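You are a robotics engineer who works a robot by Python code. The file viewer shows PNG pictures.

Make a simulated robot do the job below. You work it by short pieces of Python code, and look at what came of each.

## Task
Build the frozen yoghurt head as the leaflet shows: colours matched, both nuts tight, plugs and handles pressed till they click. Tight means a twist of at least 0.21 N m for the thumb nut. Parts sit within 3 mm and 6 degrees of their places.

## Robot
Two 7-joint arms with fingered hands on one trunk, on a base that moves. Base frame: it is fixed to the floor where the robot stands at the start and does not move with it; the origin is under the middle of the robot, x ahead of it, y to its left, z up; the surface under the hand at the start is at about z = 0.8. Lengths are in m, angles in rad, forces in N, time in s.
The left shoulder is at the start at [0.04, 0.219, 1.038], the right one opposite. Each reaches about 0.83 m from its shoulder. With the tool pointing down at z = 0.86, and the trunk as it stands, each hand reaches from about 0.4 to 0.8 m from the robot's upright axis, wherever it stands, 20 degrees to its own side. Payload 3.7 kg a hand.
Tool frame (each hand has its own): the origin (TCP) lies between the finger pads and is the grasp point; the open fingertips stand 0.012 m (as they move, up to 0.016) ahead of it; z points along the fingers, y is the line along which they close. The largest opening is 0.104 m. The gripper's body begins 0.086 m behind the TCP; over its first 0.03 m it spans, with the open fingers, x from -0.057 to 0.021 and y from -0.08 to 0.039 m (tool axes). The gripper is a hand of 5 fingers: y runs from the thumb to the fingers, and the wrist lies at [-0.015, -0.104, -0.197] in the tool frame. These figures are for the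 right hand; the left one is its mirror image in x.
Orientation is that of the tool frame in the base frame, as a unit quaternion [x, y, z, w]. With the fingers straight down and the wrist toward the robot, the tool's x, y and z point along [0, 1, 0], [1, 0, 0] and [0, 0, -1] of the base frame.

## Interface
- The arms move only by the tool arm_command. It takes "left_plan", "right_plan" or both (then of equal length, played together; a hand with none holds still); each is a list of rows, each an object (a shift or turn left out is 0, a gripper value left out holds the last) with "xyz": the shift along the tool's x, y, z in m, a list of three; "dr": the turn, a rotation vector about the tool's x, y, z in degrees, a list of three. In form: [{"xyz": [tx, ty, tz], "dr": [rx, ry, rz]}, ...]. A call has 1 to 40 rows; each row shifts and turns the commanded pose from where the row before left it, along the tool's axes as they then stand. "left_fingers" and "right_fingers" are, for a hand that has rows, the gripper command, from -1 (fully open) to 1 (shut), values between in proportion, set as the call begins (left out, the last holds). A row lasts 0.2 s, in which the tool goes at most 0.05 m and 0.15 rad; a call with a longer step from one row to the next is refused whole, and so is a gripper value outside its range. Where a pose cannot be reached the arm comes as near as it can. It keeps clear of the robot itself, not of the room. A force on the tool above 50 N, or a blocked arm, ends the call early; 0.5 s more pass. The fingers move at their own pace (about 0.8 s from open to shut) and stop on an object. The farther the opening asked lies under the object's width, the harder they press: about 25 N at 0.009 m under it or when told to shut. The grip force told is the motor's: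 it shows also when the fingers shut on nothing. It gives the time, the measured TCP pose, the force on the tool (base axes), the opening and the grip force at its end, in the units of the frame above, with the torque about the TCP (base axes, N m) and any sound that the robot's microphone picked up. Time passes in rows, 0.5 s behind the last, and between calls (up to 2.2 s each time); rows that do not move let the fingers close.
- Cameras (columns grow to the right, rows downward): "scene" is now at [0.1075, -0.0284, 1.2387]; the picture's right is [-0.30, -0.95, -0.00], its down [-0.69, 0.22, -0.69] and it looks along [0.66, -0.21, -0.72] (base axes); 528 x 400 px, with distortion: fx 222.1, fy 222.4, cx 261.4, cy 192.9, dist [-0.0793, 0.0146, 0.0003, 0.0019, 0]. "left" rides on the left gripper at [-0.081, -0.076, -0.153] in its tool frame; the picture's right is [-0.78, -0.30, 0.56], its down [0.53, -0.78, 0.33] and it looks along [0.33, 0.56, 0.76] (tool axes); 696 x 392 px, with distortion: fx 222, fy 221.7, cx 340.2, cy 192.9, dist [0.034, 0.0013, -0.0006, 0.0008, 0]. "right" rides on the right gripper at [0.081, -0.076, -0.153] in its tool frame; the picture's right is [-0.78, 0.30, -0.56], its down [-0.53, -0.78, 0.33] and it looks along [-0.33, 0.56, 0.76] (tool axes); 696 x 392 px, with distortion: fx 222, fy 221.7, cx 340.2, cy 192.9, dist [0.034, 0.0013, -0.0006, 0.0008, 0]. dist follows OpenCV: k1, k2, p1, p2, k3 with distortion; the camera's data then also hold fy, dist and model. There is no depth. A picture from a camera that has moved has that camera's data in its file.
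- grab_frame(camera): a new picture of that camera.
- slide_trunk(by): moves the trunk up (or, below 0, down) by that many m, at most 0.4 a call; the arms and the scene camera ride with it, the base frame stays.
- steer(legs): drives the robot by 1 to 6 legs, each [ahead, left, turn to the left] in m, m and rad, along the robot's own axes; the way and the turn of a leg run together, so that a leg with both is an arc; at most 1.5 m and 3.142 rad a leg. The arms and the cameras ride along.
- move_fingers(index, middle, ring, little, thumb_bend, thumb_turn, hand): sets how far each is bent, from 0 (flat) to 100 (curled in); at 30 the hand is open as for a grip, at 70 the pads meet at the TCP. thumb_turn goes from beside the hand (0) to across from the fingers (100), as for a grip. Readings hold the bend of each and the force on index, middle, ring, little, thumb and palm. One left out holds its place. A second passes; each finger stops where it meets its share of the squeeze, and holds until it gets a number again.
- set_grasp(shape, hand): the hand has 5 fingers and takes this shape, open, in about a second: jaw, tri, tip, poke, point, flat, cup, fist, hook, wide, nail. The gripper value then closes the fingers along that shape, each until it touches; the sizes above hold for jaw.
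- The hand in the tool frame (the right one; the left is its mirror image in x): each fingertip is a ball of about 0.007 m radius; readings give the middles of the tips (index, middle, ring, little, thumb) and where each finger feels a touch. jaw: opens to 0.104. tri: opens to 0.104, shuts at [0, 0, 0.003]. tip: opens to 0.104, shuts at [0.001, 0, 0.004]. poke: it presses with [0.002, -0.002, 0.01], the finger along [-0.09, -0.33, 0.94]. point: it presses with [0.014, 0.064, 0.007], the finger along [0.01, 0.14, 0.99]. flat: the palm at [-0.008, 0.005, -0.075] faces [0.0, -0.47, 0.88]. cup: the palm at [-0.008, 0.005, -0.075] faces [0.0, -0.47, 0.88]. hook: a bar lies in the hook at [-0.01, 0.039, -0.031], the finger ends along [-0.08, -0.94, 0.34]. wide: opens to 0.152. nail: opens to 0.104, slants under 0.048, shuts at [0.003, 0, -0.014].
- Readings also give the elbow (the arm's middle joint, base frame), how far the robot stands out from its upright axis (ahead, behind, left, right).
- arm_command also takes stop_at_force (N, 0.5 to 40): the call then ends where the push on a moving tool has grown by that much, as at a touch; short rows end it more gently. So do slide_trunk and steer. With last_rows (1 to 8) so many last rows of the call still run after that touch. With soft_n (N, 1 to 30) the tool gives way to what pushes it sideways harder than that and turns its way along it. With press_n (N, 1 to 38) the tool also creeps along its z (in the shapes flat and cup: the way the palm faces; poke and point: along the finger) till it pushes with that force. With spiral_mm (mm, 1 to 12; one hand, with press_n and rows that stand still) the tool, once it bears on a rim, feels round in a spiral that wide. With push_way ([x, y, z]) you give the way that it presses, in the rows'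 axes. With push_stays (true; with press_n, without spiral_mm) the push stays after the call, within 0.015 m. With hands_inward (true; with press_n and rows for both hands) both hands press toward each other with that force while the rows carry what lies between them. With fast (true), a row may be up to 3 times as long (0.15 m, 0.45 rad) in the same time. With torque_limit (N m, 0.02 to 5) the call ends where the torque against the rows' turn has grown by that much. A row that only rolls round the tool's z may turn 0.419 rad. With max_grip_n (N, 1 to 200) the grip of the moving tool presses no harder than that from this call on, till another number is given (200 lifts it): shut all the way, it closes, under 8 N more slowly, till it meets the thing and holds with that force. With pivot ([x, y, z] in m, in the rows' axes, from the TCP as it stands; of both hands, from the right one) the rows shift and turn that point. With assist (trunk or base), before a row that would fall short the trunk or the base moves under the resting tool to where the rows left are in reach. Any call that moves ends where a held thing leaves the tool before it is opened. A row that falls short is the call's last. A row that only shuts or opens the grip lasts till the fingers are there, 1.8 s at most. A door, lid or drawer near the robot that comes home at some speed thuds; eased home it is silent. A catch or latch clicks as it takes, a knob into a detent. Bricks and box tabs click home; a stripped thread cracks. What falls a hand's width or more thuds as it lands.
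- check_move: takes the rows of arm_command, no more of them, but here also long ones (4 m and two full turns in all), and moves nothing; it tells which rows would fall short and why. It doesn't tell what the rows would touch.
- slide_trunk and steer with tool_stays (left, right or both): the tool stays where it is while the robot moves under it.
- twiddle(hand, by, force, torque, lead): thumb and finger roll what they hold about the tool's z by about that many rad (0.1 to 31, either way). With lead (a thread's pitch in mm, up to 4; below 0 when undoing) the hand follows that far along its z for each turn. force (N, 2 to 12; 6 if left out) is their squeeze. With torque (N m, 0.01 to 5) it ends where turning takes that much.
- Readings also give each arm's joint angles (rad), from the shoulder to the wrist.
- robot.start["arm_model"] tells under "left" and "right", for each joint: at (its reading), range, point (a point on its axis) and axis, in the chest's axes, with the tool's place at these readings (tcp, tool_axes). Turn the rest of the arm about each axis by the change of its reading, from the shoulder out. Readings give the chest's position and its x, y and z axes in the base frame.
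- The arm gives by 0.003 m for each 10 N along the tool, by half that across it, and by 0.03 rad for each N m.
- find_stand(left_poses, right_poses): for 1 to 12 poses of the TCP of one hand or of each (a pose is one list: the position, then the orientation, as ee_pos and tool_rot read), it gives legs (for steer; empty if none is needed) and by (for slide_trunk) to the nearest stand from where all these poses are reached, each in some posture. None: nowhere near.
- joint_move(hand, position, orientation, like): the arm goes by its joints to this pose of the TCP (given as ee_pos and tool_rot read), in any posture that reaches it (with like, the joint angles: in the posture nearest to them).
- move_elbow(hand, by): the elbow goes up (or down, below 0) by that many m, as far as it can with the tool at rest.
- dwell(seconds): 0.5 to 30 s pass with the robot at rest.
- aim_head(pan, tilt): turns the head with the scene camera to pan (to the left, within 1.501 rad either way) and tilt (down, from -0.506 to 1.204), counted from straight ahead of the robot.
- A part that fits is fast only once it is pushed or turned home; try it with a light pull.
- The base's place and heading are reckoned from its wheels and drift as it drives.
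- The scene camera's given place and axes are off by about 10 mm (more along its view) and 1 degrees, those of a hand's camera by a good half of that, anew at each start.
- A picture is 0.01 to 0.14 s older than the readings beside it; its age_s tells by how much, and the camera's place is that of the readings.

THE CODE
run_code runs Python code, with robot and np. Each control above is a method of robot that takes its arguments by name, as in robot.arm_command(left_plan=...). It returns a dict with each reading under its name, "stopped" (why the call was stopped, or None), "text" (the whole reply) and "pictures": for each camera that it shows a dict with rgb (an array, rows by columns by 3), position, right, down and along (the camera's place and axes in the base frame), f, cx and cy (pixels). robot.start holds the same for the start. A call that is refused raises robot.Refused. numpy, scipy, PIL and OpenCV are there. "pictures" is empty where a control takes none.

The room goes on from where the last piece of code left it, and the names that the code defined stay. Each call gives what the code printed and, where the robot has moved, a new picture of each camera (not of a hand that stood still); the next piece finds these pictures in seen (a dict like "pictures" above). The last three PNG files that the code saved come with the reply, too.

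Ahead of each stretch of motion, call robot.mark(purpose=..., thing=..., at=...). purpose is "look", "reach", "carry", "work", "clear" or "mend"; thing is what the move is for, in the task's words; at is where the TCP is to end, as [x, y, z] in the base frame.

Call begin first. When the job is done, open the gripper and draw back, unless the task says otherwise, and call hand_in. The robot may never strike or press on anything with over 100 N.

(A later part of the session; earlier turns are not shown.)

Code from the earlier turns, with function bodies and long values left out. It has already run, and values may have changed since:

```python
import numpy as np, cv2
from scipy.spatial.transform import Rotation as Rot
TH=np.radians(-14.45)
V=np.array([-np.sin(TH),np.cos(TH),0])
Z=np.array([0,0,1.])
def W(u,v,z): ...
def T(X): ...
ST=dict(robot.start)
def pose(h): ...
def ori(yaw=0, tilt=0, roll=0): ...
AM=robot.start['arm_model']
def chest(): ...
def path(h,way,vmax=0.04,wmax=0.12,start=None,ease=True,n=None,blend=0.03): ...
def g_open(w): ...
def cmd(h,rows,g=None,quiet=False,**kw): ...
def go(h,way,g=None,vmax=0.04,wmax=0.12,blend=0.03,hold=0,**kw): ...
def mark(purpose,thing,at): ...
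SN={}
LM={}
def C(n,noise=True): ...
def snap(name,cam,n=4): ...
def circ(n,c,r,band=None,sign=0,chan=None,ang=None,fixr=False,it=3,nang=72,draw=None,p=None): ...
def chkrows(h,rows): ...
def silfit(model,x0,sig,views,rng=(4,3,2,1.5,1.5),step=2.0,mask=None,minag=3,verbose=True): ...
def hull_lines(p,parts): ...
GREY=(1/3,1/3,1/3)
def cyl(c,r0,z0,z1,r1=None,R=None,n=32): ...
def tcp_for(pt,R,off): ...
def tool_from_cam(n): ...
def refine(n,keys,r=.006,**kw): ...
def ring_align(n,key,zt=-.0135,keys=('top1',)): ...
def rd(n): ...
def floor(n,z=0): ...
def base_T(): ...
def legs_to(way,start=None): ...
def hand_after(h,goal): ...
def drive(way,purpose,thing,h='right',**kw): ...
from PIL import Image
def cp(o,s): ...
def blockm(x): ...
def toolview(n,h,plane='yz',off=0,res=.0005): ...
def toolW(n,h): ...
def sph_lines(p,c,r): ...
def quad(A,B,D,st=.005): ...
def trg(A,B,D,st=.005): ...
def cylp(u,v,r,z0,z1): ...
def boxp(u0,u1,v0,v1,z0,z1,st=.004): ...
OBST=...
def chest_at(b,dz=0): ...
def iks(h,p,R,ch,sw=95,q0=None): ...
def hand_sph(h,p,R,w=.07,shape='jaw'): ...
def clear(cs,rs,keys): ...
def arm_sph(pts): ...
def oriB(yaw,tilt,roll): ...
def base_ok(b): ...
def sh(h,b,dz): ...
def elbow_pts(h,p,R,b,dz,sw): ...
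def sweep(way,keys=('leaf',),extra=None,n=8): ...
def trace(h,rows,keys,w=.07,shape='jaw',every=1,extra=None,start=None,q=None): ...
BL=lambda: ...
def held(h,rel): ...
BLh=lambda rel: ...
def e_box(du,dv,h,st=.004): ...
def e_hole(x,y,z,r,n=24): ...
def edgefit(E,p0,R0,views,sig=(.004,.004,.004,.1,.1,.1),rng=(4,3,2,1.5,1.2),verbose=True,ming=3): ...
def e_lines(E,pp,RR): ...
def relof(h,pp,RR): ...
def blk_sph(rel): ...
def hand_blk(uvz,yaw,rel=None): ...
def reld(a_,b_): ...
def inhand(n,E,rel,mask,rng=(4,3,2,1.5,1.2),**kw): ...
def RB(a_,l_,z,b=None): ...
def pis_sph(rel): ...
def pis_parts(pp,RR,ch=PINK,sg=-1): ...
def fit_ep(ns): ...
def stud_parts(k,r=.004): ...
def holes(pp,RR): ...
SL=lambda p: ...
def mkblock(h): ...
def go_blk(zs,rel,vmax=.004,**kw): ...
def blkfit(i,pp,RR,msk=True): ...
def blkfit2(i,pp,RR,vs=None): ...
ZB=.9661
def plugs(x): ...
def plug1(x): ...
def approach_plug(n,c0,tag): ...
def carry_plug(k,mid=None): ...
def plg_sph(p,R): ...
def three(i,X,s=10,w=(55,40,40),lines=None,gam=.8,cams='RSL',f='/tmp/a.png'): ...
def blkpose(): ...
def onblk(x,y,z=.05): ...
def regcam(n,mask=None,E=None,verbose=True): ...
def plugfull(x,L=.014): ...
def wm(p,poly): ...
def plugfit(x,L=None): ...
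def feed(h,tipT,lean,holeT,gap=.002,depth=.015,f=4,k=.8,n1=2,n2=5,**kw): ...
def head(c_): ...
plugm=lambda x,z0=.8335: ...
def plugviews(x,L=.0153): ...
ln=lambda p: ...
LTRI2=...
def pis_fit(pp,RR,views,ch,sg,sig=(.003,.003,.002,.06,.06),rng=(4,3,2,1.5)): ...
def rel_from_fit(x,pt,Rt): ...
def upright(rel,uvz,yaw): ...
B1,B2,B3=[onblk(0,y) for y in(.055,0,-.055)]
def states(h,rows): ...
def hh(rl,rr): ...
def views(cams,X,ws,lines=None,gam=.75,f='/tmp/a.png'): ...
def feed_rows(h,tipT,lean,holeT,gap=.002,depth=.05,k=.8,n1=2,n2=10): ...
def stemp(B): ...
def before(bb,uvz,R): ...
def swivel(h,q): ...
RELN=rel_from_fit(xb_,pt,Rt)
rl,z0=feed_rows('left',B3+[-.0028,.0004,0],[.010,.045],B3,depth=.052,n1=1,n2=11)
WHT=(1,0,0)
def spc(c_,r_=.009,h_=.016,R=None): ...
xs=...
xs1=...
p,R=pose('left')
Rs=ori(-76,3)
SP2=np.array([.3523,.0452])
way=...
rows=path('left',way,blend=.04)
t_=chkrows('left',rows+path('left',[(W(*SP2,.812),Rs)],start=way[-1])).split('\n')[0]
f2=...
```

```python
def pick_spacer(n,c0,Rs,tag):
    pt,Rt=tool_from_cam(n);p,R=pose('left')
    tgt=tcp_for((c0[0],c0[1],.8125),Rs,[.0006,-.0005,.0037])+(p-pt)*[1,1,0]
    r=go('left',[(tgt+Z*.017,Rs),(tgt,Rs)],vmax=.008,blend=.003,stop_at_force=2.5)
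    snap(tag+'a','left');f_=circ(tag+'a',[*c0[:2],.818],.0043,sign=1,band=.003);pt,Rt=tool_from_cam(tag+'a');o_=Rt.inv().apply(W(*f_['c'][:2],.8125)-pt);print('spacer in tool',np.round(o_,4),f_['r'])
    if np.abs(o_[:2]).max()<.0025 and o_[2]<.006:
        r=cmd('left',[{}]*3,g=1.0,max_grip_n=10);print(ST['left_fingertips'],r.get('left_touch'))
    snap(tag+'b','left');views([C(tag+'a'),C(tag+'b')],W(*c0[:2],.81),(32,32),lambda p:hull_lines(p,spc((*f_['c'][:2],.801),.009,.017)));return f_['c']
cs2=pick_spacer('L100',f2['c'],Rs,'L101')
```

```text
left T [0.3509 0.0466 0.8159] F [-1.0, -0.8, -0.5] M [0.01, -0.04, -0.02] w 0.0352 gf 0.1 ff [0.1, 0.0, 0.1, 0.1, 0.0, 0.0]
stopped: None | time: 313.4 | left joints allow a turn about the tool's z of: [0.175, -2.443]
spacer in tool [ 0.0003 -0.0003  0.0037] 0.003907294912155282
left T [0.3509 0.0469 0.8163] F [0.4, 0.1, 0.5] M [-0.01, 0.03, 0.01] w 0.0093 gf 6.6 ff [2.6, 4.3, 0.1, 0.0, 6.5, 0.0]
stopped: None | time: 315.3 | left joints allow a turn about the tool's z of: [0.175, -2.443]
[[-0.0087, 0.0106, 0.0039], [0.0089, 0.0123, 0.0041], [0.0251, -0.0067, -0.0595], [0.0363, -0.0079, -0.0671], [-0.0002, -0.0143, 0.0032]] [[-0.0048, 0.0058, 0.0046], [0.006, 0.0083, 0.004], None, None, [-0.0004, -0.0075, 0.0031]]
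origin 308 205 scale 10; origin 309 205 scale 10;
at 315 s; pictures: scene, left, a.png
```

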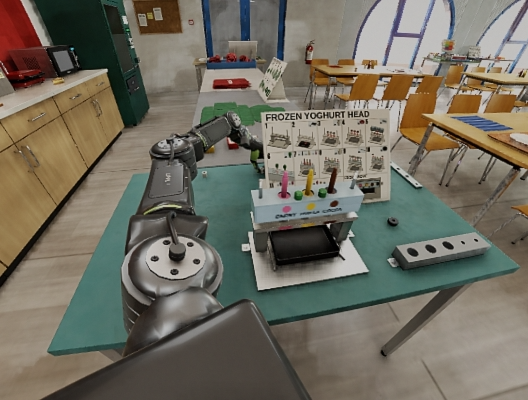

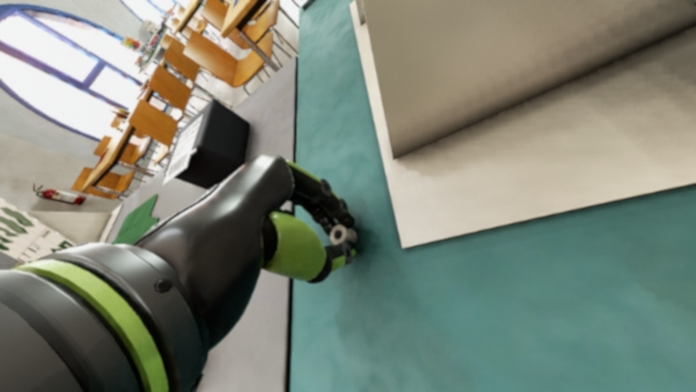

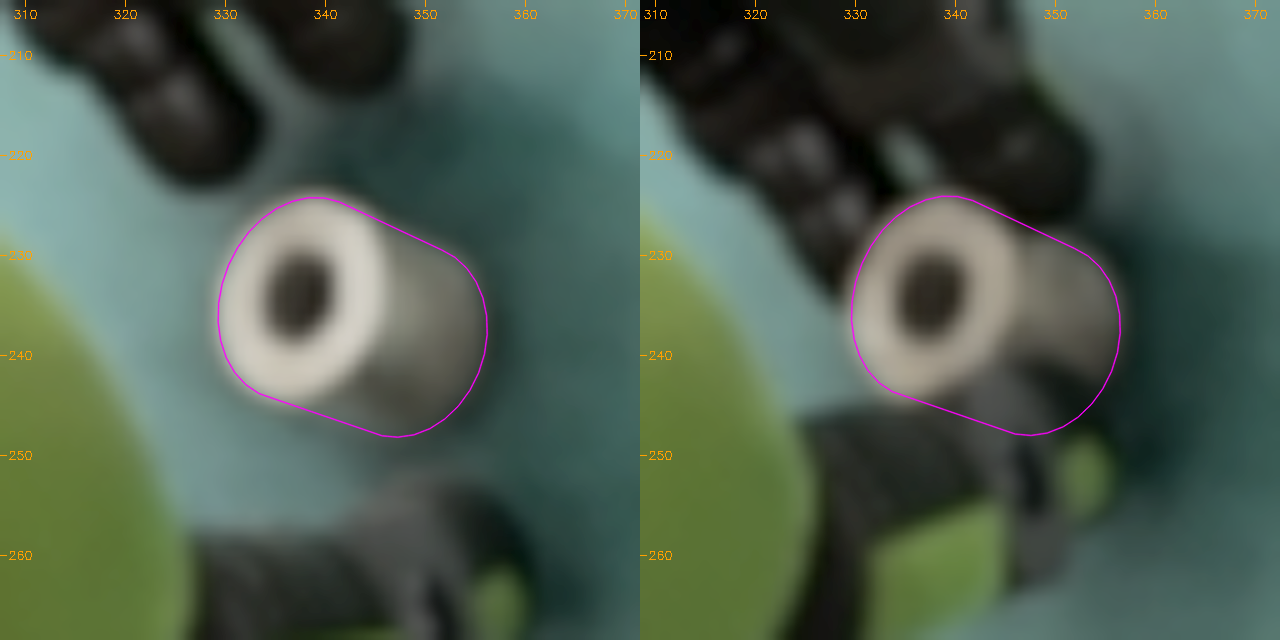

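```python
pt,Rt=tool_from_cam('L101b');RELS=(Rt.inv().apply(W(*cs2[:2],.801)-pt),Rt.inv()*Rot.from_euler('z',TH));print(RELS[0])
SR_=onblk(0,-.108)[:2]*.5+LM['studRt'][:2]*.5;SR_=LM['studRt'][:2];SL_=LM['studLt'][:2];ZS=1.0117
p,R=pose('left')
way=[(p+Z*.025+V*.004,R),(W(.345,.14,.895),Rs),(W(.22,.19,1.0),ori(-62,3)),(W(.08,.06,1.07),ori(-50,2)),upright(RELS,(SR_[0]+.01,SR_[1]+.004,1.045),-45),upright(RELS,(*SR_,1.034),-45),upright(RELS,(*SR_,ZS+.007),-45)]
rows=path('left',way,blend=.035);trace('left',rows,['leaf','stems','studs'],w=.018,shape='tri',every=2);t_=chkrows('left',rows).split('\n')[0];print(t_)
if t_.startswith('every'):
    mark('carry','spacer',upright(RELS,(*SR_,ZB),-45)[0])
    r=cmd('left',rows);print(T(ST['left_elbow']),ST['left_joint angles'],ST['left_fingertips'])
    snap('L102','left');snap('S102','scene')
    cS=regcam('S102');cL=regcam('L102',LTRI2+[[(325,220),(360,220),(360,255),(325,255)]])
    pt,Rt=tool_from_cam('L102');pp,RR=pt+Rt.apply(RELS[0])+(cL['position']-C('L102')['position']),Rt*RELS[1];print('foot - stud',np.round((T(pp)-[*SR_,ZS])*1000,1))
    def stud(k,z0=ZB): c_=LM[k+'t'];return [(cyl((c_[0],c_[1],0),.004,z0,c_[2]),GREY,0)]
    views([cL,cS],W(*SR_,1.015),(32,20),lambda p:hull_lines(p,spc(T(pp),.009,.017)+stud('studR')))
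```

```text
[ 0.0001 -0.0007  0.0156]
0 [0.351 0.05  0.833] [ 1.39  1.43 -1.41  0.74  2.12 -1.08 -0.95] e 0.000 {'leaf': (0.027, 10), 'stems': (0.183, 33), 'studs': (0.139, 34)}
2 [0.347 0.114 0.879] [ 0.37  1.62 -0.36  0.84  2.15 -1.17 -0.96] e 0.000 {'leaf': (0.078, 15), 'stems': (0.229, 33), 'studs': (0.182, 33)}
4 [0.309 0.154 0.925] [ 1.1   1.85 -1.05  1.16  2.12 -1.15 -0.77] e 0.000 {'leaf': (0.075, 8), 'stems': (0.233, 10), 'studs': (0.209, 10)}
6 [0.251 0.177 0.974] [ 1.14  2.08 -1.03  1.5   2.07 -1.12 -0.48] e 0.000 {'leaf': (0.057, 8), 'stems': (0.211, 10), 'studs': (0.186, 10)}
8 [0.195 0.167 1.013] [ 1.11  2.21 -0.9   1.75  2.01 -1.11 -0.17] e 0.000 {'leaf': (0.065, 17), 'stems': (0.188, 10), 'studs': (0.169, 10)}
10 [0.14  0.116 1.04 ] [ 1.01  2.19 -0.67  1.94  1.89 -1.15  0.22] e 0.000 {'leaf': (0.075, 7), 'stems': (0.14, 15), 'studs': (0.126, 13)}
12 [0.087 0.064 1.065] [ 0.8   2.11 -0.32  2.04  1.79 -1.29  0.6 ] e 0.000 {'leaf': (0.119, 22), 'stems': (0.08, 12), 'studs': (0.09, 12)}
14 [ 0.051 -0.004  1.066] [ 0.3   1.95  0.25  2.06  1.64 -1.43  0.9 ] e 0.000 {'leaf': (0.152, 22), 'stems': (0.047, 12), 'studs': (0.102, 15)}
16 [ 0.017 -0.08   1.062] [-0.52  1.98  1.07  1.99  1.48 -1.58  1.13] e 0.000 {'leaf': (0.18, 22), 'stems': (0.027, 12), 'studs': (0.043, 15)}
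18 [-0.003 -0.107  1.034] [-0.81  2.02  1.3   2.02  1.38 -1.62  1.24] e 0.000 {'leaf': (0.184, 22), 'stems': (0.032, 13), 'studs': (0.014, 12)}
every row is in reach
left T [-0.0038 -0.1064  1.0368] F [0.9, -0.9, 0.0] M [-0.02, 0.01, 0.01] w 0.0099 gf 10.2 ff [3.9, 7.4, 0.0, 0.0, 8.9, 0.1]
stopped: None | time: 320.4 | left joints allow a turn about the tool's z of: [2.967, -1.396]
[-0.0089  0.2666  1.2572] [-0.178, 2.328, 0.447, 2.007, 1.658, -1.131, 1.257] [[-0.0072, 0.0098, 0.0033], [0.0089, 0.0123, 0.0041], [0.0252, -0.0032, -0.0656], [0.0374, -0.0051, -0.0717], [0.0008, -0.0143, 0.0023]]
S102 shift [-0.1  0.3 -0.2] rot [-0.02  0.06 -0.02]
L102 shift [ 0.6  1.5 -0.1] rot [ 0.02 -0.04 -0.02]
foot - stud [0.8 0.1 8.5]
origin 320 207 scale 10; origin 336 148 scale 16;
at 320 s; pictures: scene, left, a.png
```

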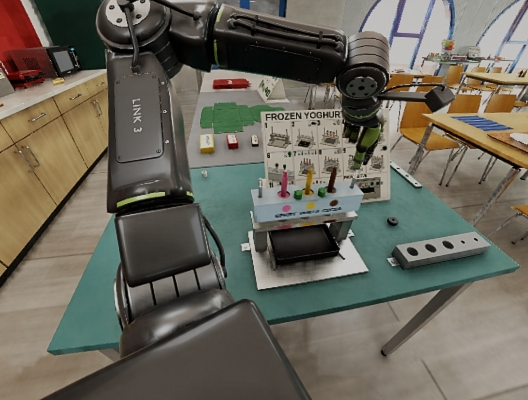

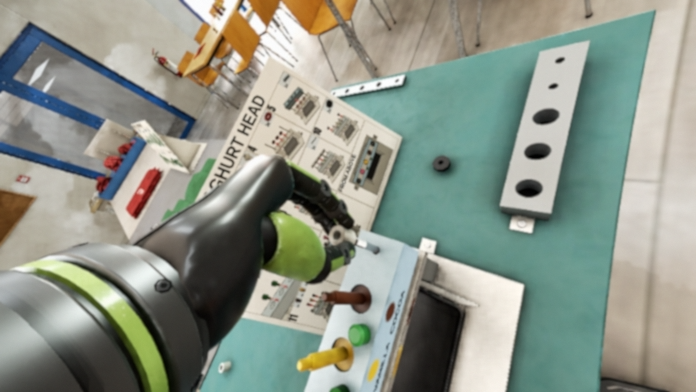

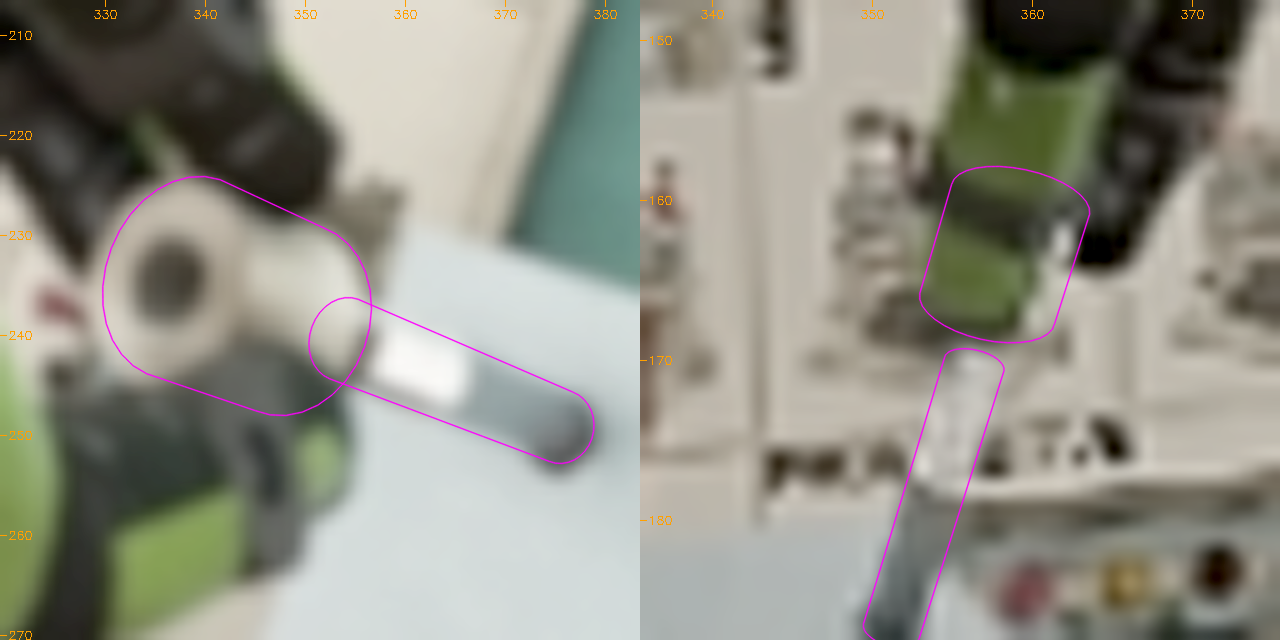

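```python
def stud_fit(cam,k,msk):
    c_=LM[k+'t'];return silfit(lambda x:[(cyl((x[0],x[1],0),.0039,ZB,.992),GREY,1)],c_[:2],[.001,.001],[wm(cam,msk)],rng=(2,1.5,1.2),step=1.)
sx=stud_fit(cL,'studR',[[(320,220),(367,220),(364,260),(320,260)]])
ft=T(pp)
f_=circ(None,[ft[0],ft[1],ft[2]+.017],.0042,sign=1,band=.002,p=cL);print('top centre',f_['c'],f_['r'],'foot',ft,'stud',sx)
f0=circ('L101b',[*cs2[:2],.818],.0042,sign=1,band=.002);print('at the pick',f0['c']-[*cs2[:2],.818],f0['r'])
fb=circ(None,ft,.009,sign=0,band=.0015,fixr=True,ang=(170,250),nang=20,p=cL);print('bottom arc',fb['c'],fb['inl'])
fb0=circ('L101b',[*cs2[:2],.801],.009,sign=0,band=.0015,fixr=True,ang=(140,220),nang=20);print('at the pick',fb0['c']-[*cs2[:2],.801],fb0['inl'])
```

```text
fit [-0.004  -0.1065] 
  sd [0.0002 0.0001] pts 32 inl 29
top centre [-0.001  -0.1058  1.0372] 0.003966208454942716 foot [-0.0024 -0.1066  1.0202] stud [-0.004  -0.1065]
at the pick [0.0003 0.     0.    ] 0.00390550546596031
bottom arc [-0.0013 -0.1065  1.0202] 20
at the pick [-0.0001 -0.0005  0.    ] 20
at 320 s; pictures: none, as the robot has not moved
```

```python
rl,z0=feed_rows('left',np.array([-.0013,-.1059,ft[2]]),[0,0],[-.0033,-.1064,ZS],gap=.003,depth=.049,n1=2,n2=11)
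r=cmd('left',rl,stop_at_force=2.5);print('depth mm',round((z0-pose('left')[0][2])*1000,1),ST['left_fingertips'],r.get('left_touch'))
snap('L103','left');snap('S103','scene')
views([C('L103'),C('S103')],W(*SR_,.99),(45,26))
```

```text
left T [-0.0054 -0.1101  0.9825] F [0.4, 1.2, 1.7] M [0.06, 0.01, -0.01] w 0.0087 gf 9.2 ff [3.7, 7.6, 0.0, 0.0, 9.4, 0.1]
stopped: stopped in row 13 (left hand): the force on the tool changed by as much as was asked; the commanded pose now lies on the row's line, as far along as the tool got | time: 323.7 | left joints allow a turn about the tool's z of: [3.316, -1.745] | stopped in row 13 (left hand): the force on the tool changed by as much as was asked; the commanded pose now lies on the row's line, as far along as the tool got
depth mm 45.8 [[-0.0078, 0.0093, 0.0041], [0.0089, 0.0123, 0.0041], [0.0252, -0.0032, -0.0656], [0.0374, -0.0051, -0.0717], [0.0008, -0.0143, 0.0023]] [[-0.0042, 0.0056, 0.004], [0.0066, 0.0079, 0.0038], None, None, [0.001, -0.0078, 0.0028]]
origin 286 190 scale 7; origin 327 152 scale 12;
at 324 s; pictures: scene, left, a.png
```

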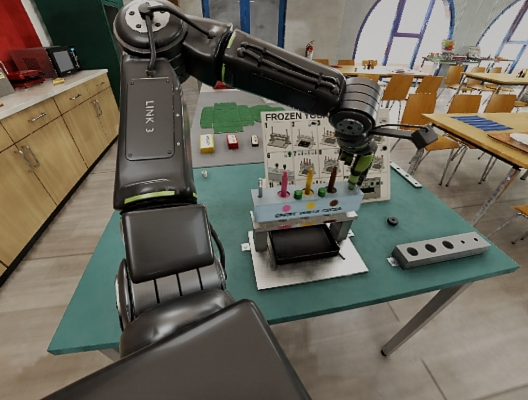

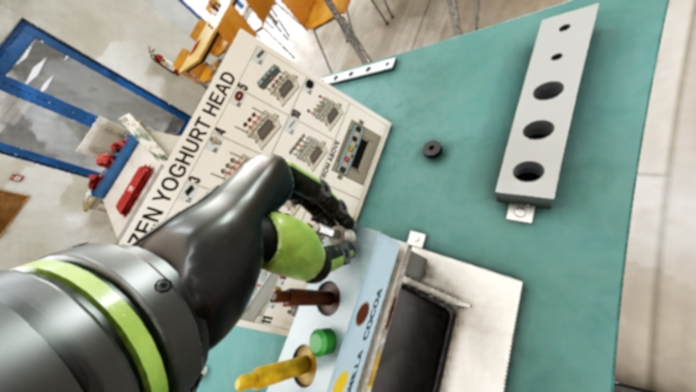

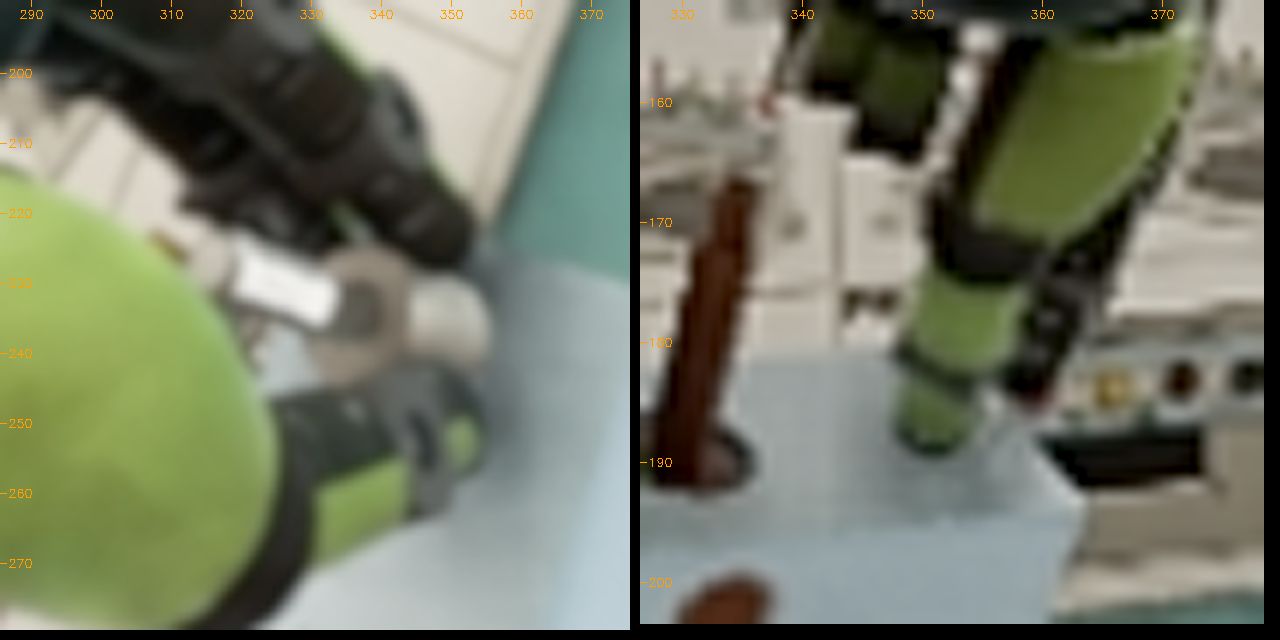

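```python
Rs1=ori(-35,0);SP1=np.array([.3578,.2648]);p,R=pose('left')
way=[(p+Z*.075,R),(W(.07,.02,1.07),ori(-44,2)),(W(.22,.21,1.0),ori(-40,2)),(W(SP1[0]-.005,SP1[1],.875),Rs1),(W(*SP1,.86),Rs1),(W(*SP1,.84),Rs1)]
rows=path('left',way,blend=.035);trace('left',rows,['leaf','stems','studs','left'],w=.032,shape='tri',every=2);t_=chkrows('left',rows+path('left',[(W(*SP1,.812),Rs1)],start=way[-1])).split('\n')[0];print(t_)
if t_.startswith('every'):
    mark('clear','spacer',way[0][0])
    r=cmd('left',[{}],g=g_open(.033),quiet=True)
    mark('reach','spacer',W(*SP1,.816))
    r=cmd('left',rows);print(T(ST['left_elbow']),ST['left_joint angles'])
    snap('L104','left');snap('S104','scene')
    f_=circ('L104',[*SP1,.818],.0043,sign=1,band=.003);f2=circ('L104',[*f_['c'][:2],.818],.009,sign=-1,band=.002);print(f_['c'],f_['r'],f2['c'],f2['r'],f2['inl'])
    views([C('L104')],W(*SP1,.82),(40,),lambda p:hull_lines(p,spc((*f_['c'][:2],.801),.009,.017)))
    views([C('S104')],W(0,-.03,.99),(53,),f='/tmp/b.png')
```

```text
0 [-0.005 -0.11   1.002] [-0.23  2.33  0.41  2.07  1.57 -1.07  1.36] e 0.000 {'leaf': (0.17, 22), 'stems': (0.026, 13), 'studs': (0.01, 12), 'left': (0.341, 33)}
2 [ 0.006 -0.09   1.058] [-0.05  2.37  0.34  1.99  1.76 -1.1   1.16] e 0.000 {'leaf': (0.188, 22), 'stems': (0.025, 12), 'studs': (0.038, 15), 'left': (0.36, 33)}
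4 [ 0.045 -0.023  1.066] [ 0.26  2.41 -0.02  2.04  1.9  -0.99  0.93] e 0.000 {'leaf': (0.158, 22), 'stems': (0.039, 12), 'studs': (0.087, 15), 'left': (0.336, 12)}
6 [0.087 0.041 1.062] [ 0.46  2.5  -0.35  2.04  2.03 -0.87  0.65] e 0.000 {'leaf': (0.119, 22), 'stems': (0.07, 12), 'studs': (0.091, 12), 'left': (0.291, 12)}
8 [0.133 0.1   1.04 ] [ 0.56  2.55 -0.63  2.01  2.11 -0.76  0.39] e 0.000 {'leaf': (0.071, 19), 'stems': (0.12, 13), 'studs': (0.109, 13), 'left': (0.25, 12)}
10 [0.18  0.159 1.019] [ 0.62  2.55 -0.86  1.91  2.22 -0.7   0.12] e 0.000 {'leaf': (0.064, 17), 'stems': (0.159, 10), 'studs': (0.152, 10), 'left': (0.217, 12)}
12 [0.228 0.211 0.991] [ 0.65  2.48 -1.03  1.76  2.31 -0.67 -0.12] e 0.000 {'leaf': (0.099, 17), 'stems': (0.19, 10), 'studs': (0.169, 10), 'left': (0.191, 12)}
14 [0.282 0.236 0.941] [ 0.67  2.31 -1.14  1.57  2.29 -0.65 -0.22] e 0.000 {'leaf': (0.138, 8), 'stems': (0.215, 10), 'studs': (0.19, 10), 'left': (0.19, 13)}
16 [0.34  0.26  0.886] [ 0.69  2.11 -1.23  1.29  2.34 -0.65 -0.37] e 0.000 {'leaf': (0.146, 10), 'stems': (0.261, 10), 'studs': (0.235, 10), 'left': (0.211, 14)}
18 [0.358 0.265 0.84 ] [ 0.76  2.   -1.34  1.19  2.35 -0.61 -0.42] e 0.000 {'leaf': (0.149, 10), 'stems': (0.276, 10), 'studs': (0.25, 10), 'left': (0.194, 10)}
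every row is in reach
left T [0.3563 0.2667 0.8367] F [0.0, -0.3, -0.4] M [0.01, 0.0, 0.0] w 0.0325 gf 0.0 ff [0.0, 0.0, 0.1, 0.0, 0.0, 0.0]
stopped: None | time: 330.0 | left joints allow a turn about the tool's z of: [0.698, -2.269]
[0.0068 0.4476 1.0621] [1.391, 1.967, -1.531, 1.199, 1.813, -0.845, -0.216]
[0.3574 0.2636 0.818 ] 0.003982148341907014 [0.3573 0.2635 0.818 ] 0.009101901856087946 63
origin 307 196 scale 8; 
origin 269 127 scale 6;
at 330 s; pictures: scene, left, a.png, b.png
```

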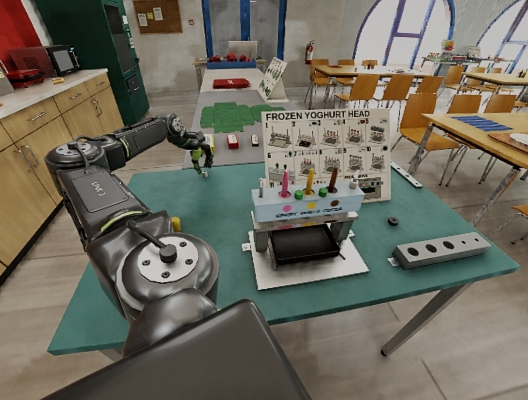

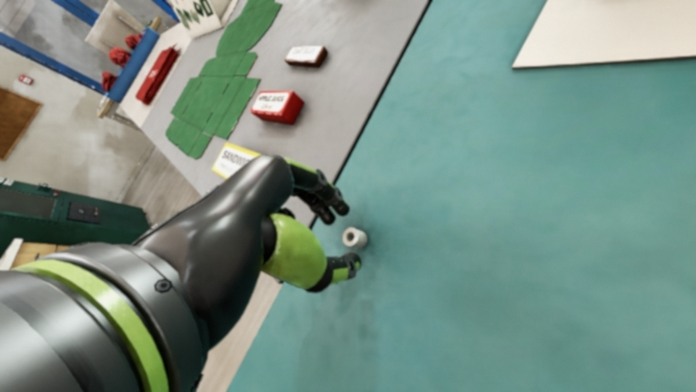

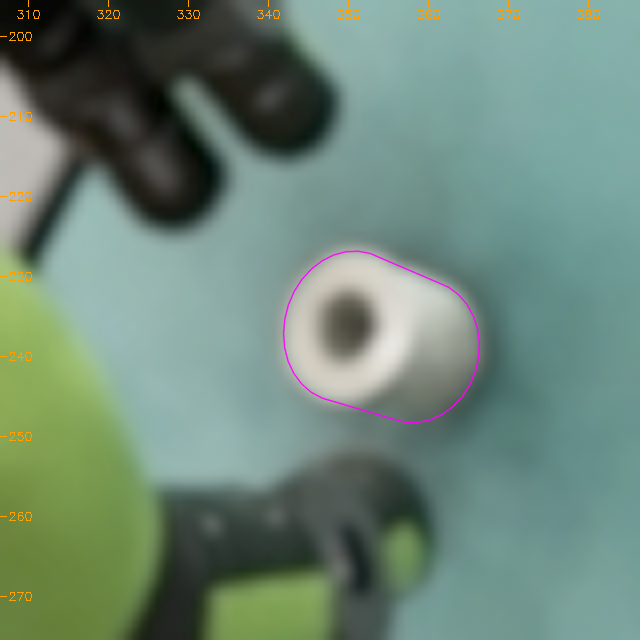

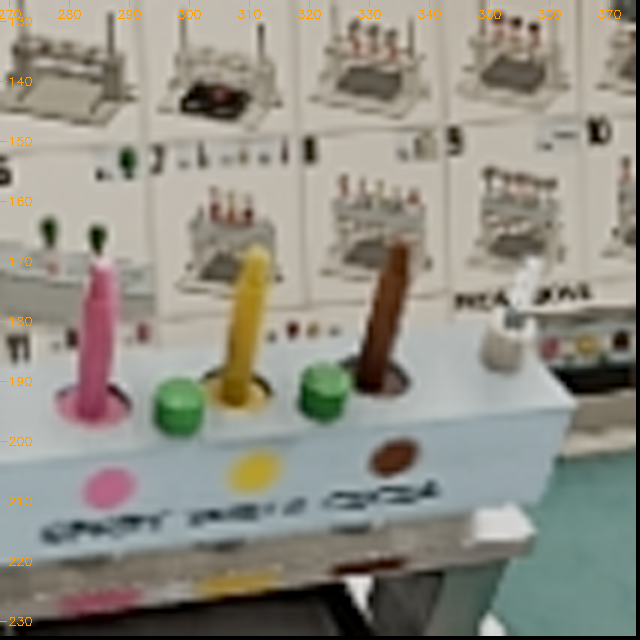

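```python
cs1=pick_spacer('L104',f2['c'],Rs1,'L105')
pt,Rt=tool_from_cam('L105b');RELS=(Rt.inv().apply(W(*cs1[:2],.801)-pt),Rt.inv()*Rot.from_euler('z',TH));print(RELS[0])
```

```text
left T [0.3594 0.2633 0.8165] F [-0.3, -1.1, -0.7] M [0.02, 0.0, -0.03] w 0.0325 gf 0.1 ff [0.0, 0.0, 0.0, 0.1, 0.1, 0.0]
stopped: None | time: 331.3 | left joints allow a turn about the tool's z of: [0.698, -2.269]
spacer in tool [-0.0003 -0.0015  0.0045] 0.004090710731982343
left T [0.3594 0.2634 0.8167] F [1.0, 0.2, -0.3] M [0.01, 0.0, 0.0] w 0.0089 gf 6.9 ff [3.2, 5.6, 0.0, 0.1, 7.7, 0.0]
stopped: None | time: 333.0 | left joints allow a turn about the tool's z of: [0.698, -2.269]
[[-0.008, 0.0109, 0.0045], [0.0093, 0.0133, 0.0049], [0.0251, -0.0073, -0.0592], [0.0356, -0.008, -0.0651], [-0.0008, -0.0132, 0.0032]] [[-0.0047, 0.0068, 0.0047], [0.0068, 0.0091, 0.0043], None, None, [-0.0001, -0.0071, 0.0024]]
origin 313 203 scale 10; origin 313 203 scale 10; 
[-0.0003 -0.0014  0.0163]
at 333 s; pictures: scene, left, a.png
```

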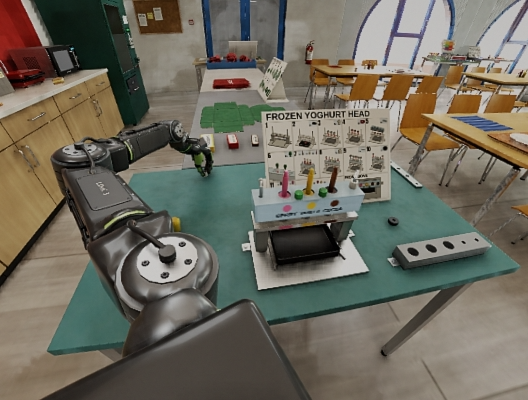

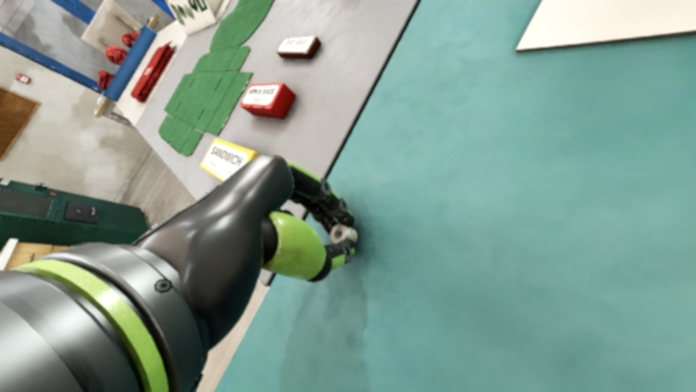

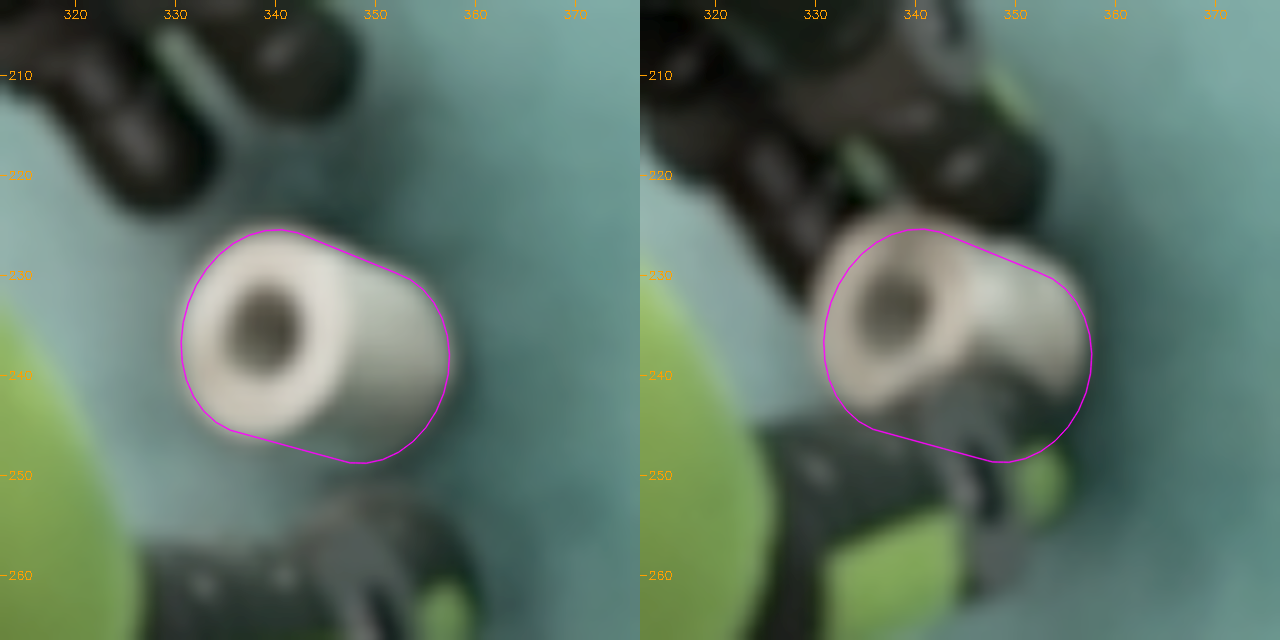

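```python
import inspect
snap('S106','scene')
```

```text
at 333 s; pictures: none, as the robot has not moved
```

```python
print(list(SN.keys()))
print({k:(np.round(v,3) if not callable(v) else 'f') for k,v in OBST.items() if k in('leaf',)} if False else [(k,type(v),np.shape(v)) for k,v in OBST.items()])
Image.fromarray(cv2.resize(C('S106')['rgb'],None,fx=2,fy=2,interpolation=cv2.INTER_CUBIC)).save('/tmp/a.png')
```

```text
['S0', 'R0', 'L0', 'L1', 'S1', 'L2', 'S2', 'L3', 'S3', 'L4a', 'L4', 'L5', 'S5', 'S6', 'L6', 'R6', 'L7', 'S7', 'L8', 'S8', 'L9', 'S9', 'L10', 'S10', 'L11', 'S11', 'L12', 'S12', 'L13', 'S13', 'R14', 'L14', 'S14', 'R15a', 'R15', 'R16a', 'R16', 'S16', 'L16', 'R17', 'S17', 'L17', 'R18', 'L18', 'R19', 'S19', 'L19', 'R20', 'S20', 'R21a', 'R21', 'R22a', 'R22', 'R23', 'L23', 'R24', 'L24', 'S24', 'R25', 'L25', 'S25', 'R26a', 'R26', 'R27', 'S27', 'R28', 'R29', 'R30', 'L30', 'S30', 'R31', 'L31', 'R32', 'L32', 'S32', 'R33a', 'R33b', 'R34', 'R35', 'L35', 'R36', 'L36', 'R37', 'L37', 'R38', 'L38', 'R39', 'S39', 'L39', 'R40a', 'R40b', 'R41', 'R42', 'L42', 'R43', 'L43', 'R44', 'S44', 'R45a', 'R45b', 'R46', 'R47', 'L47', 'R48', 'L48', 'S49', 'R49', 'L49', 'S50', 'S51', 'R51', 'L51', 'R52', 'S52', 'L52', 'R53', 'S53', 'L53', 'R54', 'S54', 'L54', 'R55', 'S55', 'L55', 'R56', 'S56', 'L56', 'R57', 'R58', 'S58', 'L58', 'R59', 'S59', 'L59', 'L60', 'L61', 'L62', 'S62', 'R62', 'R63', 'S63', 'L63', 'R64', 'S64', 'L64', 'R65', 'S65', 'L65', 'R66', 'S66', 'L66', 'R67', 'S67', 'L67', 'R68', 'S68', 'L68', 'R69', 'R70', 'R71', 'R72', 'S72', 'L72', 'R73', 'S73', 'L73', 'R74', 'S74', 'L74', 'R75', 'S75', 'L75', 'R76', 'R77', 'S77', 'L77', 'R78', 'R79', 'R80', 'S80', 'L80', 'R81', 'S81', 'L81', 'R82', 'R83', 'S83', 'L83', 'R84', 'S84', 'L84', 'R85', 'S85', 'L85', 'R86', 'S86', 'L86',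 'R87', 'S87', 'L87', 'R88', 'L88', 'R89', 'S89', 'L89', 'R90', 'S90', 'L90', 'S91', 'R91', 'S92', 'L92', 'R92', 'L93', 'S93', 'L94', 'L95', 'L96', 'S97', 'L97', 'L98', 'S98', 'L99', 'S99', 'L100', 'S100', 'L101a', 'L101b', 'L102', 'S102', 'L103', 'S103', 'L104', 'S104', 'L105a', 'L105b', 'S106']
[('leaf', <class 'scipy.spatial._ckdtree.cKDTree'>, ()), ('studs', <class 'scipy.spatial._ckdtree.cKDTree'>, ()), ('block0', <class 'scipy.spatial._ckdtree.cKDTree'>, ()), ('table', <class 'scipy.spatial._ckdtree.cKDTree'>, ()), ('box', <class 'scipy.spatial._ckdtree.cKDTree'>, ()), ('held', <class 'scipy.spatial._ckdtree.cKDTree'>, ()), ('block', <class 'scipy.spatial._ckdtree.cKDTree'>, ()), ('yel', <class 'scipy.spatial._ckdtree.cKDTree'>, ()), ('plugs', <class 'scipy.spatial._ckdtree.cKDTree'>, ()), ('stems', <class 'scipy.spatial._ckdtree.cKDTree'>, ()), ('brown', <class 'scipy.spatial._ckdtree.cKDTree'>, ()), ('stems12', <class 'scipy.spatial._ckdtree.cKDTree'>, ()), ('left', <class 'scipy.spatial._ckdtree.cKDTree'>, ())]
at 333 s; pictures: a.png
```

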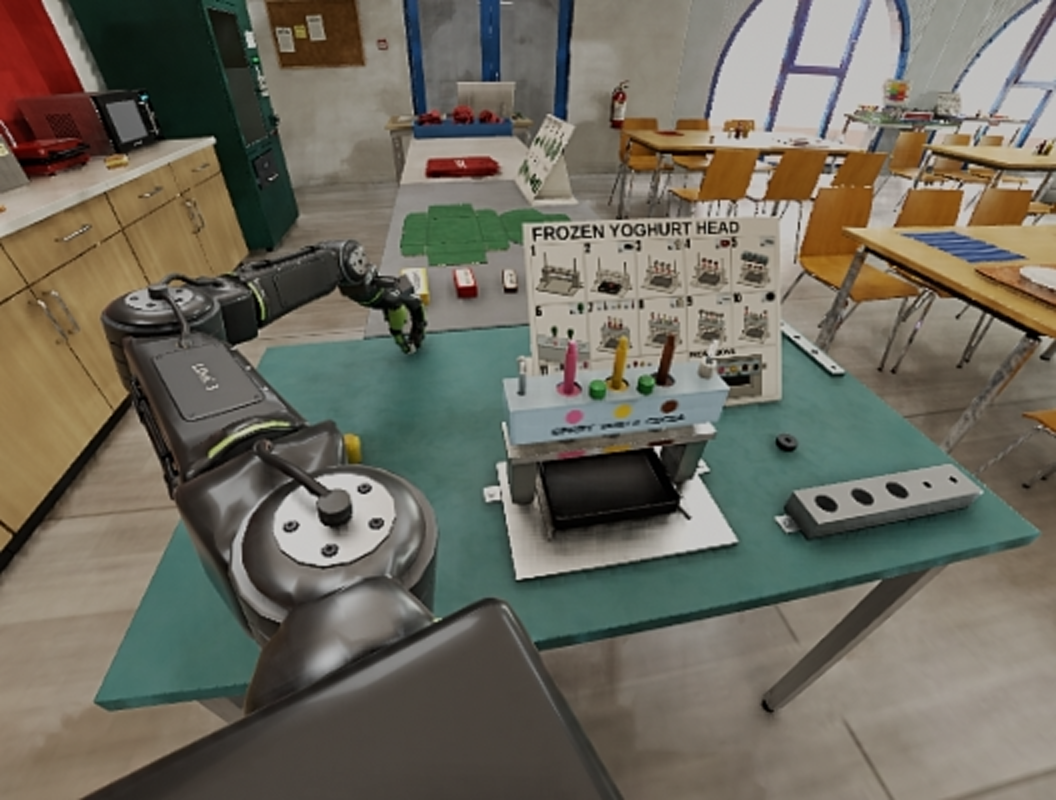

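```python
for n in ['R33a','R33b','R45b','L101b','L102','L103','L104']:
    s=SN[n]['st'];h=SN[n]['cam'];print(n,s[h+'_shape'],s[h+'_grip_width'],s[h+'_fingertips'],s.get(h+'_touch'),np.round(T(s[h+'_ee_pos']),4))
for yaw in(-50,-40,-30,-20,-10):
    for z in(1.022,.9661):
        p,R=upright(RELS,(SL_[0],SL_[1],z),yaw)
        q,e,pts=iks('left',p,R,chest(),swivel('left',np.array(ST['left_joint angles']))[0],np.array(ST['left_joint angles']))
        print(yaw,z,np.round(q,2),round(e,4),np.round(T(pts[3]),3),round(np.linalg.norm(pts[5]-pts[1]),3))
print(np.round(AM['left']['range'],2))
```

```text
R33a nail 0.0459 [[0.001, 0.0294, -0.0145], [-0.0098, -0.0034, -0.0478], [-0.0246, -0.0071, -0.0555], [-0.0362, -0.0085, -0.0625], [0.0011, -0.0316, -0.0136]] [[0.0039, 0.0269, -0.006], None, None, None, None] [ 0.0134 -0.3914  0.7945]
R33b nail 0.0302 [[0.0015, 0.0221, -0.0138], [-0.0091, -0.0026, -0.0568], [-0.0249, -0.0053, -0.0639], [-0.0364, -0.0061, -0.07], [0.002, -0.0242, -0.0154]] [[0.0019, 0.0166, -0.0117], None, None, None, [0.0003, -0.0189, -0.0114]] [ 0.0124 -0.393   0.796 ]
R45b nail 0.0293 [[0.0024, 0.0217, -0.0133], [-0.0086, -0.004, -0.0547], [-0.0249, -0.0074, -0.0633], [-0.036, -0.0068, -0.0684], [0.0027, -0.0244, -0.0151]] [[0.0015, 0.0174, -0.0098], None, None, None, [0.0025, -0.019, -0.0129]] [ 0.1981 -0.4286  0.7938]
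L101b tri 0.0093 [[-0.0087, 0.0106, 0.0039], [0.0089, 0.0123, 0.0041], [0.0251, -0.0067, -0.0595], [0.0363, -0.0079, -0.0671], [-0.0002, -0.0143, 0.0032]] [[-0.0048, 0.0058, 0.0046], [0.006, 0.0083, 0.004], None, None, [-0.0004, -0.0075, 0.0031]] [0.3509 0.0469 0.8163]
L102 tri 0.0099 [[-0.0072, 0.0098, 0.0033], [0.0089, 0.0123, 0.0041], [0.0252, -0.0032, -0.0656], [0.0374, -0.0051, -0.0717], [0.0008, -0.0143, 0.0023]] [[-0.0036, 0.0054, 0.0024], [0.0073, 0.0078, 0.0039], None, None, [0.0011, -0.008, 0.0035]] [-0.0038 -0.1064  1.0368]
L103 tri 0.0087 [[-0.0078, 0.0093, 0.0041], [0.0089, 0.0123, 0.0041], [0.0252, -0.0032, -0.0656], [0.0374, -0.0051, -0.0717], [0.0008, -0.0143, 0.0023]] [[-0.0042, 0.0056, 0.004], [0.0066, 0.0079, 0.0038], None, None, [0.001, -0.0078, 0.0028]] [-0.0054 -0.1101  0.9825]
L104 tri 0.0325 [[-0.0083, 0.0238, 0.004], [0.0093, 0.0239, 0.0034], [0.025, -0.0076, -0.0562], [0.0363, -0.0076, -0.0621], [-0.0002, -0.0251, 0.003]] [[-0.0042, 0.0056, 0.004], [0.0066, 0.0079, 0.0038], None, None, [0.001, -0.0078, 0.0028]] [0.3563 0.2667 0.8367]
-50 1.022 [ 0.93  2.41 -0.4   2.36  2.   -1.14  0.69] 0.0 [-0.094  0.486  1.193] 0.27
-50 0.9661 [ 1.    2.36 -0.6   2.5   1.79 -1.07  0.8 ] 0.0 [-0.08   0.491  1.171] 0.233
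-40 1.022 [ 0.9   2.36 -0.32  2.39  1.9  -1.26  0.95] 0.0 [-0.081  0.478  1.194] 0.262
-40 0.9661 [ 0.96  2.3  -0.51  2.51  1.72 -1.2   1.05] 0.0025 [-0.065  0.48   1.173] 0.228
-30 1.022 [ 0.84  2.3  -0.22  2.41  1.84 -1.41  1.19] 0.0 [-0.062  0.464  1.194] 0.258
-30 0.9661 [ 0.89  2.23 -0.41  2.51  1.68 -1.35  1.28] 0.0059 [-0.045  0.462  1.174] 0.228
-20 1.022 [ 0.75  2.22 -0.1   2.41  1.8  -1.57  1.43] 0.0 [-0.041  0.445  1.194] 0.257
-20 0.9661 [ 0.79  2.15 -0.28  2.51  1.65 -1.52  1.51] 0.0068 [-0.024  0.441  1.174] 0.228
-10 1.022 [ 0.63  2.15  0.04  2.4   1.78 -1.74  1.65] 0.0 [-0.02   0.421  1.194] 0.259
-10 0.9661 [ 0.66  2.08 -0.14  2.51  1.65 -1.68  1.74] 0.005 [-0.004  0.417  1.174] 0.228
[[-1.15  2.97]
 [-0.4   2.57]
 [-2.57  2.57]
 [ 0.03  2.51]
 [-2.86  2.86]
 [-2.01  2.01]
 [-3.    3.  ]]
at 333 s; pictures: none, as the robot has not moved
```

```python
BB=(-.52,-.085,-42)
pE,RE=upright(RELS,(SL_[0],SL_[1]+.004,1.036),-7)
p1,R1=before(BB,T(pE),RE);print(T(p1),T(pE))
p,R=pose('left')
rows=path('left',[(p+Z*.05,R),(W(.25,.21,1.0),R),(p1,R1)],vmax=.042,blend=.06);print(len(rows))
trace('left',rows,('leaf','studs','stems','block','table'),w=.018,shape='tri',every=2)
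print(chkrows('left',rows))
for z in(1.036,.9661):
    p_,R_=upright(RELS,(SL_[0],SL_[1],z),-7);q,e,pts=iks('left',p_,R_,chest_at(BB),100);print(np.round(q,2),e,T(pts[3]),np.linalg.norm(pts[5]-pts[1]))
print(base_ok(BB),legs_to([BB]))
views([C('L102'),C('S102'),C('L103')],W(SR_[0],SR_[1],1.0),(50,30,50))
```

```text
[0.0876 0.1383 1.0523] [-0.0027  0.1133  1.0523]
11
0 [0.359 0.263 0.837] [ 1.32  1.95 -1.51  1.18  1.86 -0.82 -0.23] e 0.000 {'leaf': (0.148, 10), 'studs': (0.251, 10), 'stems': (0.277, 10), 'block': (0.224, 10), 'table': (0.023, 18)}
2 [0.328 0.248 0.905] [ 1.11  2.07 -1.23  1.36  1.84 -0.9  -0.08] e 0.000 {'leaf': (0.137, 10), 'studs': (0.222, 10), 'stems': (0.248, 10), 'block': (0.208, 10), 'table': (0.09, 18)}
4 [0.276 0.223 0.967] [ 0.99  2.2  -1.03  1.58  1.83 -0.98  0.11] e 0.000 {'leaf': (0.121, 8), 'studs': (0.192, 10), 'stems': (0.211, 10), 'block': (0.197, 10), 'table': (0.152, 18)}
6 [0.215 0.194 1.01 ] [ 0.94  2.31 -0.87  1.8   1.83 -1.05  0.31] e 0.000 {'leaf': (0.086, 8), 'studs': (0.171, 10), 'stems': (0.183, 10), 'block': (0.188, 13), 'table': (0.195, 18)}
8 [0.142 0.162 1.035] [ 0.92  2.39 -0.7   2.02  1.84 -1.12  0.54] e 0.000 {'leaf': (0.097, 17), 'studs': (0.134, 13), 'stems': (0.16, 9), 'block': (0.123, 12), 'table': (0.22, 18)}
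10 [0.088 0.138 1.052] [ 0.9   2.41 -0.53  2.15  1.87 -1.2   0.71] e 0.000 {'leaf': (0.131, 19), 'studs': (0.084, 12), 'stems': (0.109, 15), 'block': (0.091, 12), 'table': (0.237, 18)}
every row is in reach
left fingertips at the last pose, as now bent (base frame): [[0.58, 0.043, 1.048], [0.595, 0.053, 1.047], [0.594, 0.079, 1.111], [0.602, 0.087, 1.117], [0.571, 0.067, 1.049]]
[ 0.9   2.4  -0.53  2.13  1.87 -1.21  0.7 ] 5.878976581456851e-11 [-0.3191  0.3292  1.1927] 0.3302346849474781
[ 1.01  2.34 -0.76  2.29  1.65 -1.12  0.82] 9.908250703505158e-15 [-0.3126  0.3435  1.1622] 0.29055011836187933
True [[0.20990223885871806, -0.21211479682441686, 0.48640412839076086]]
origin 309 194 scale 6; origin 324 144 scale 10; origin 274 182 scale 6;
at 333 s; pictures: scene, a.png
```

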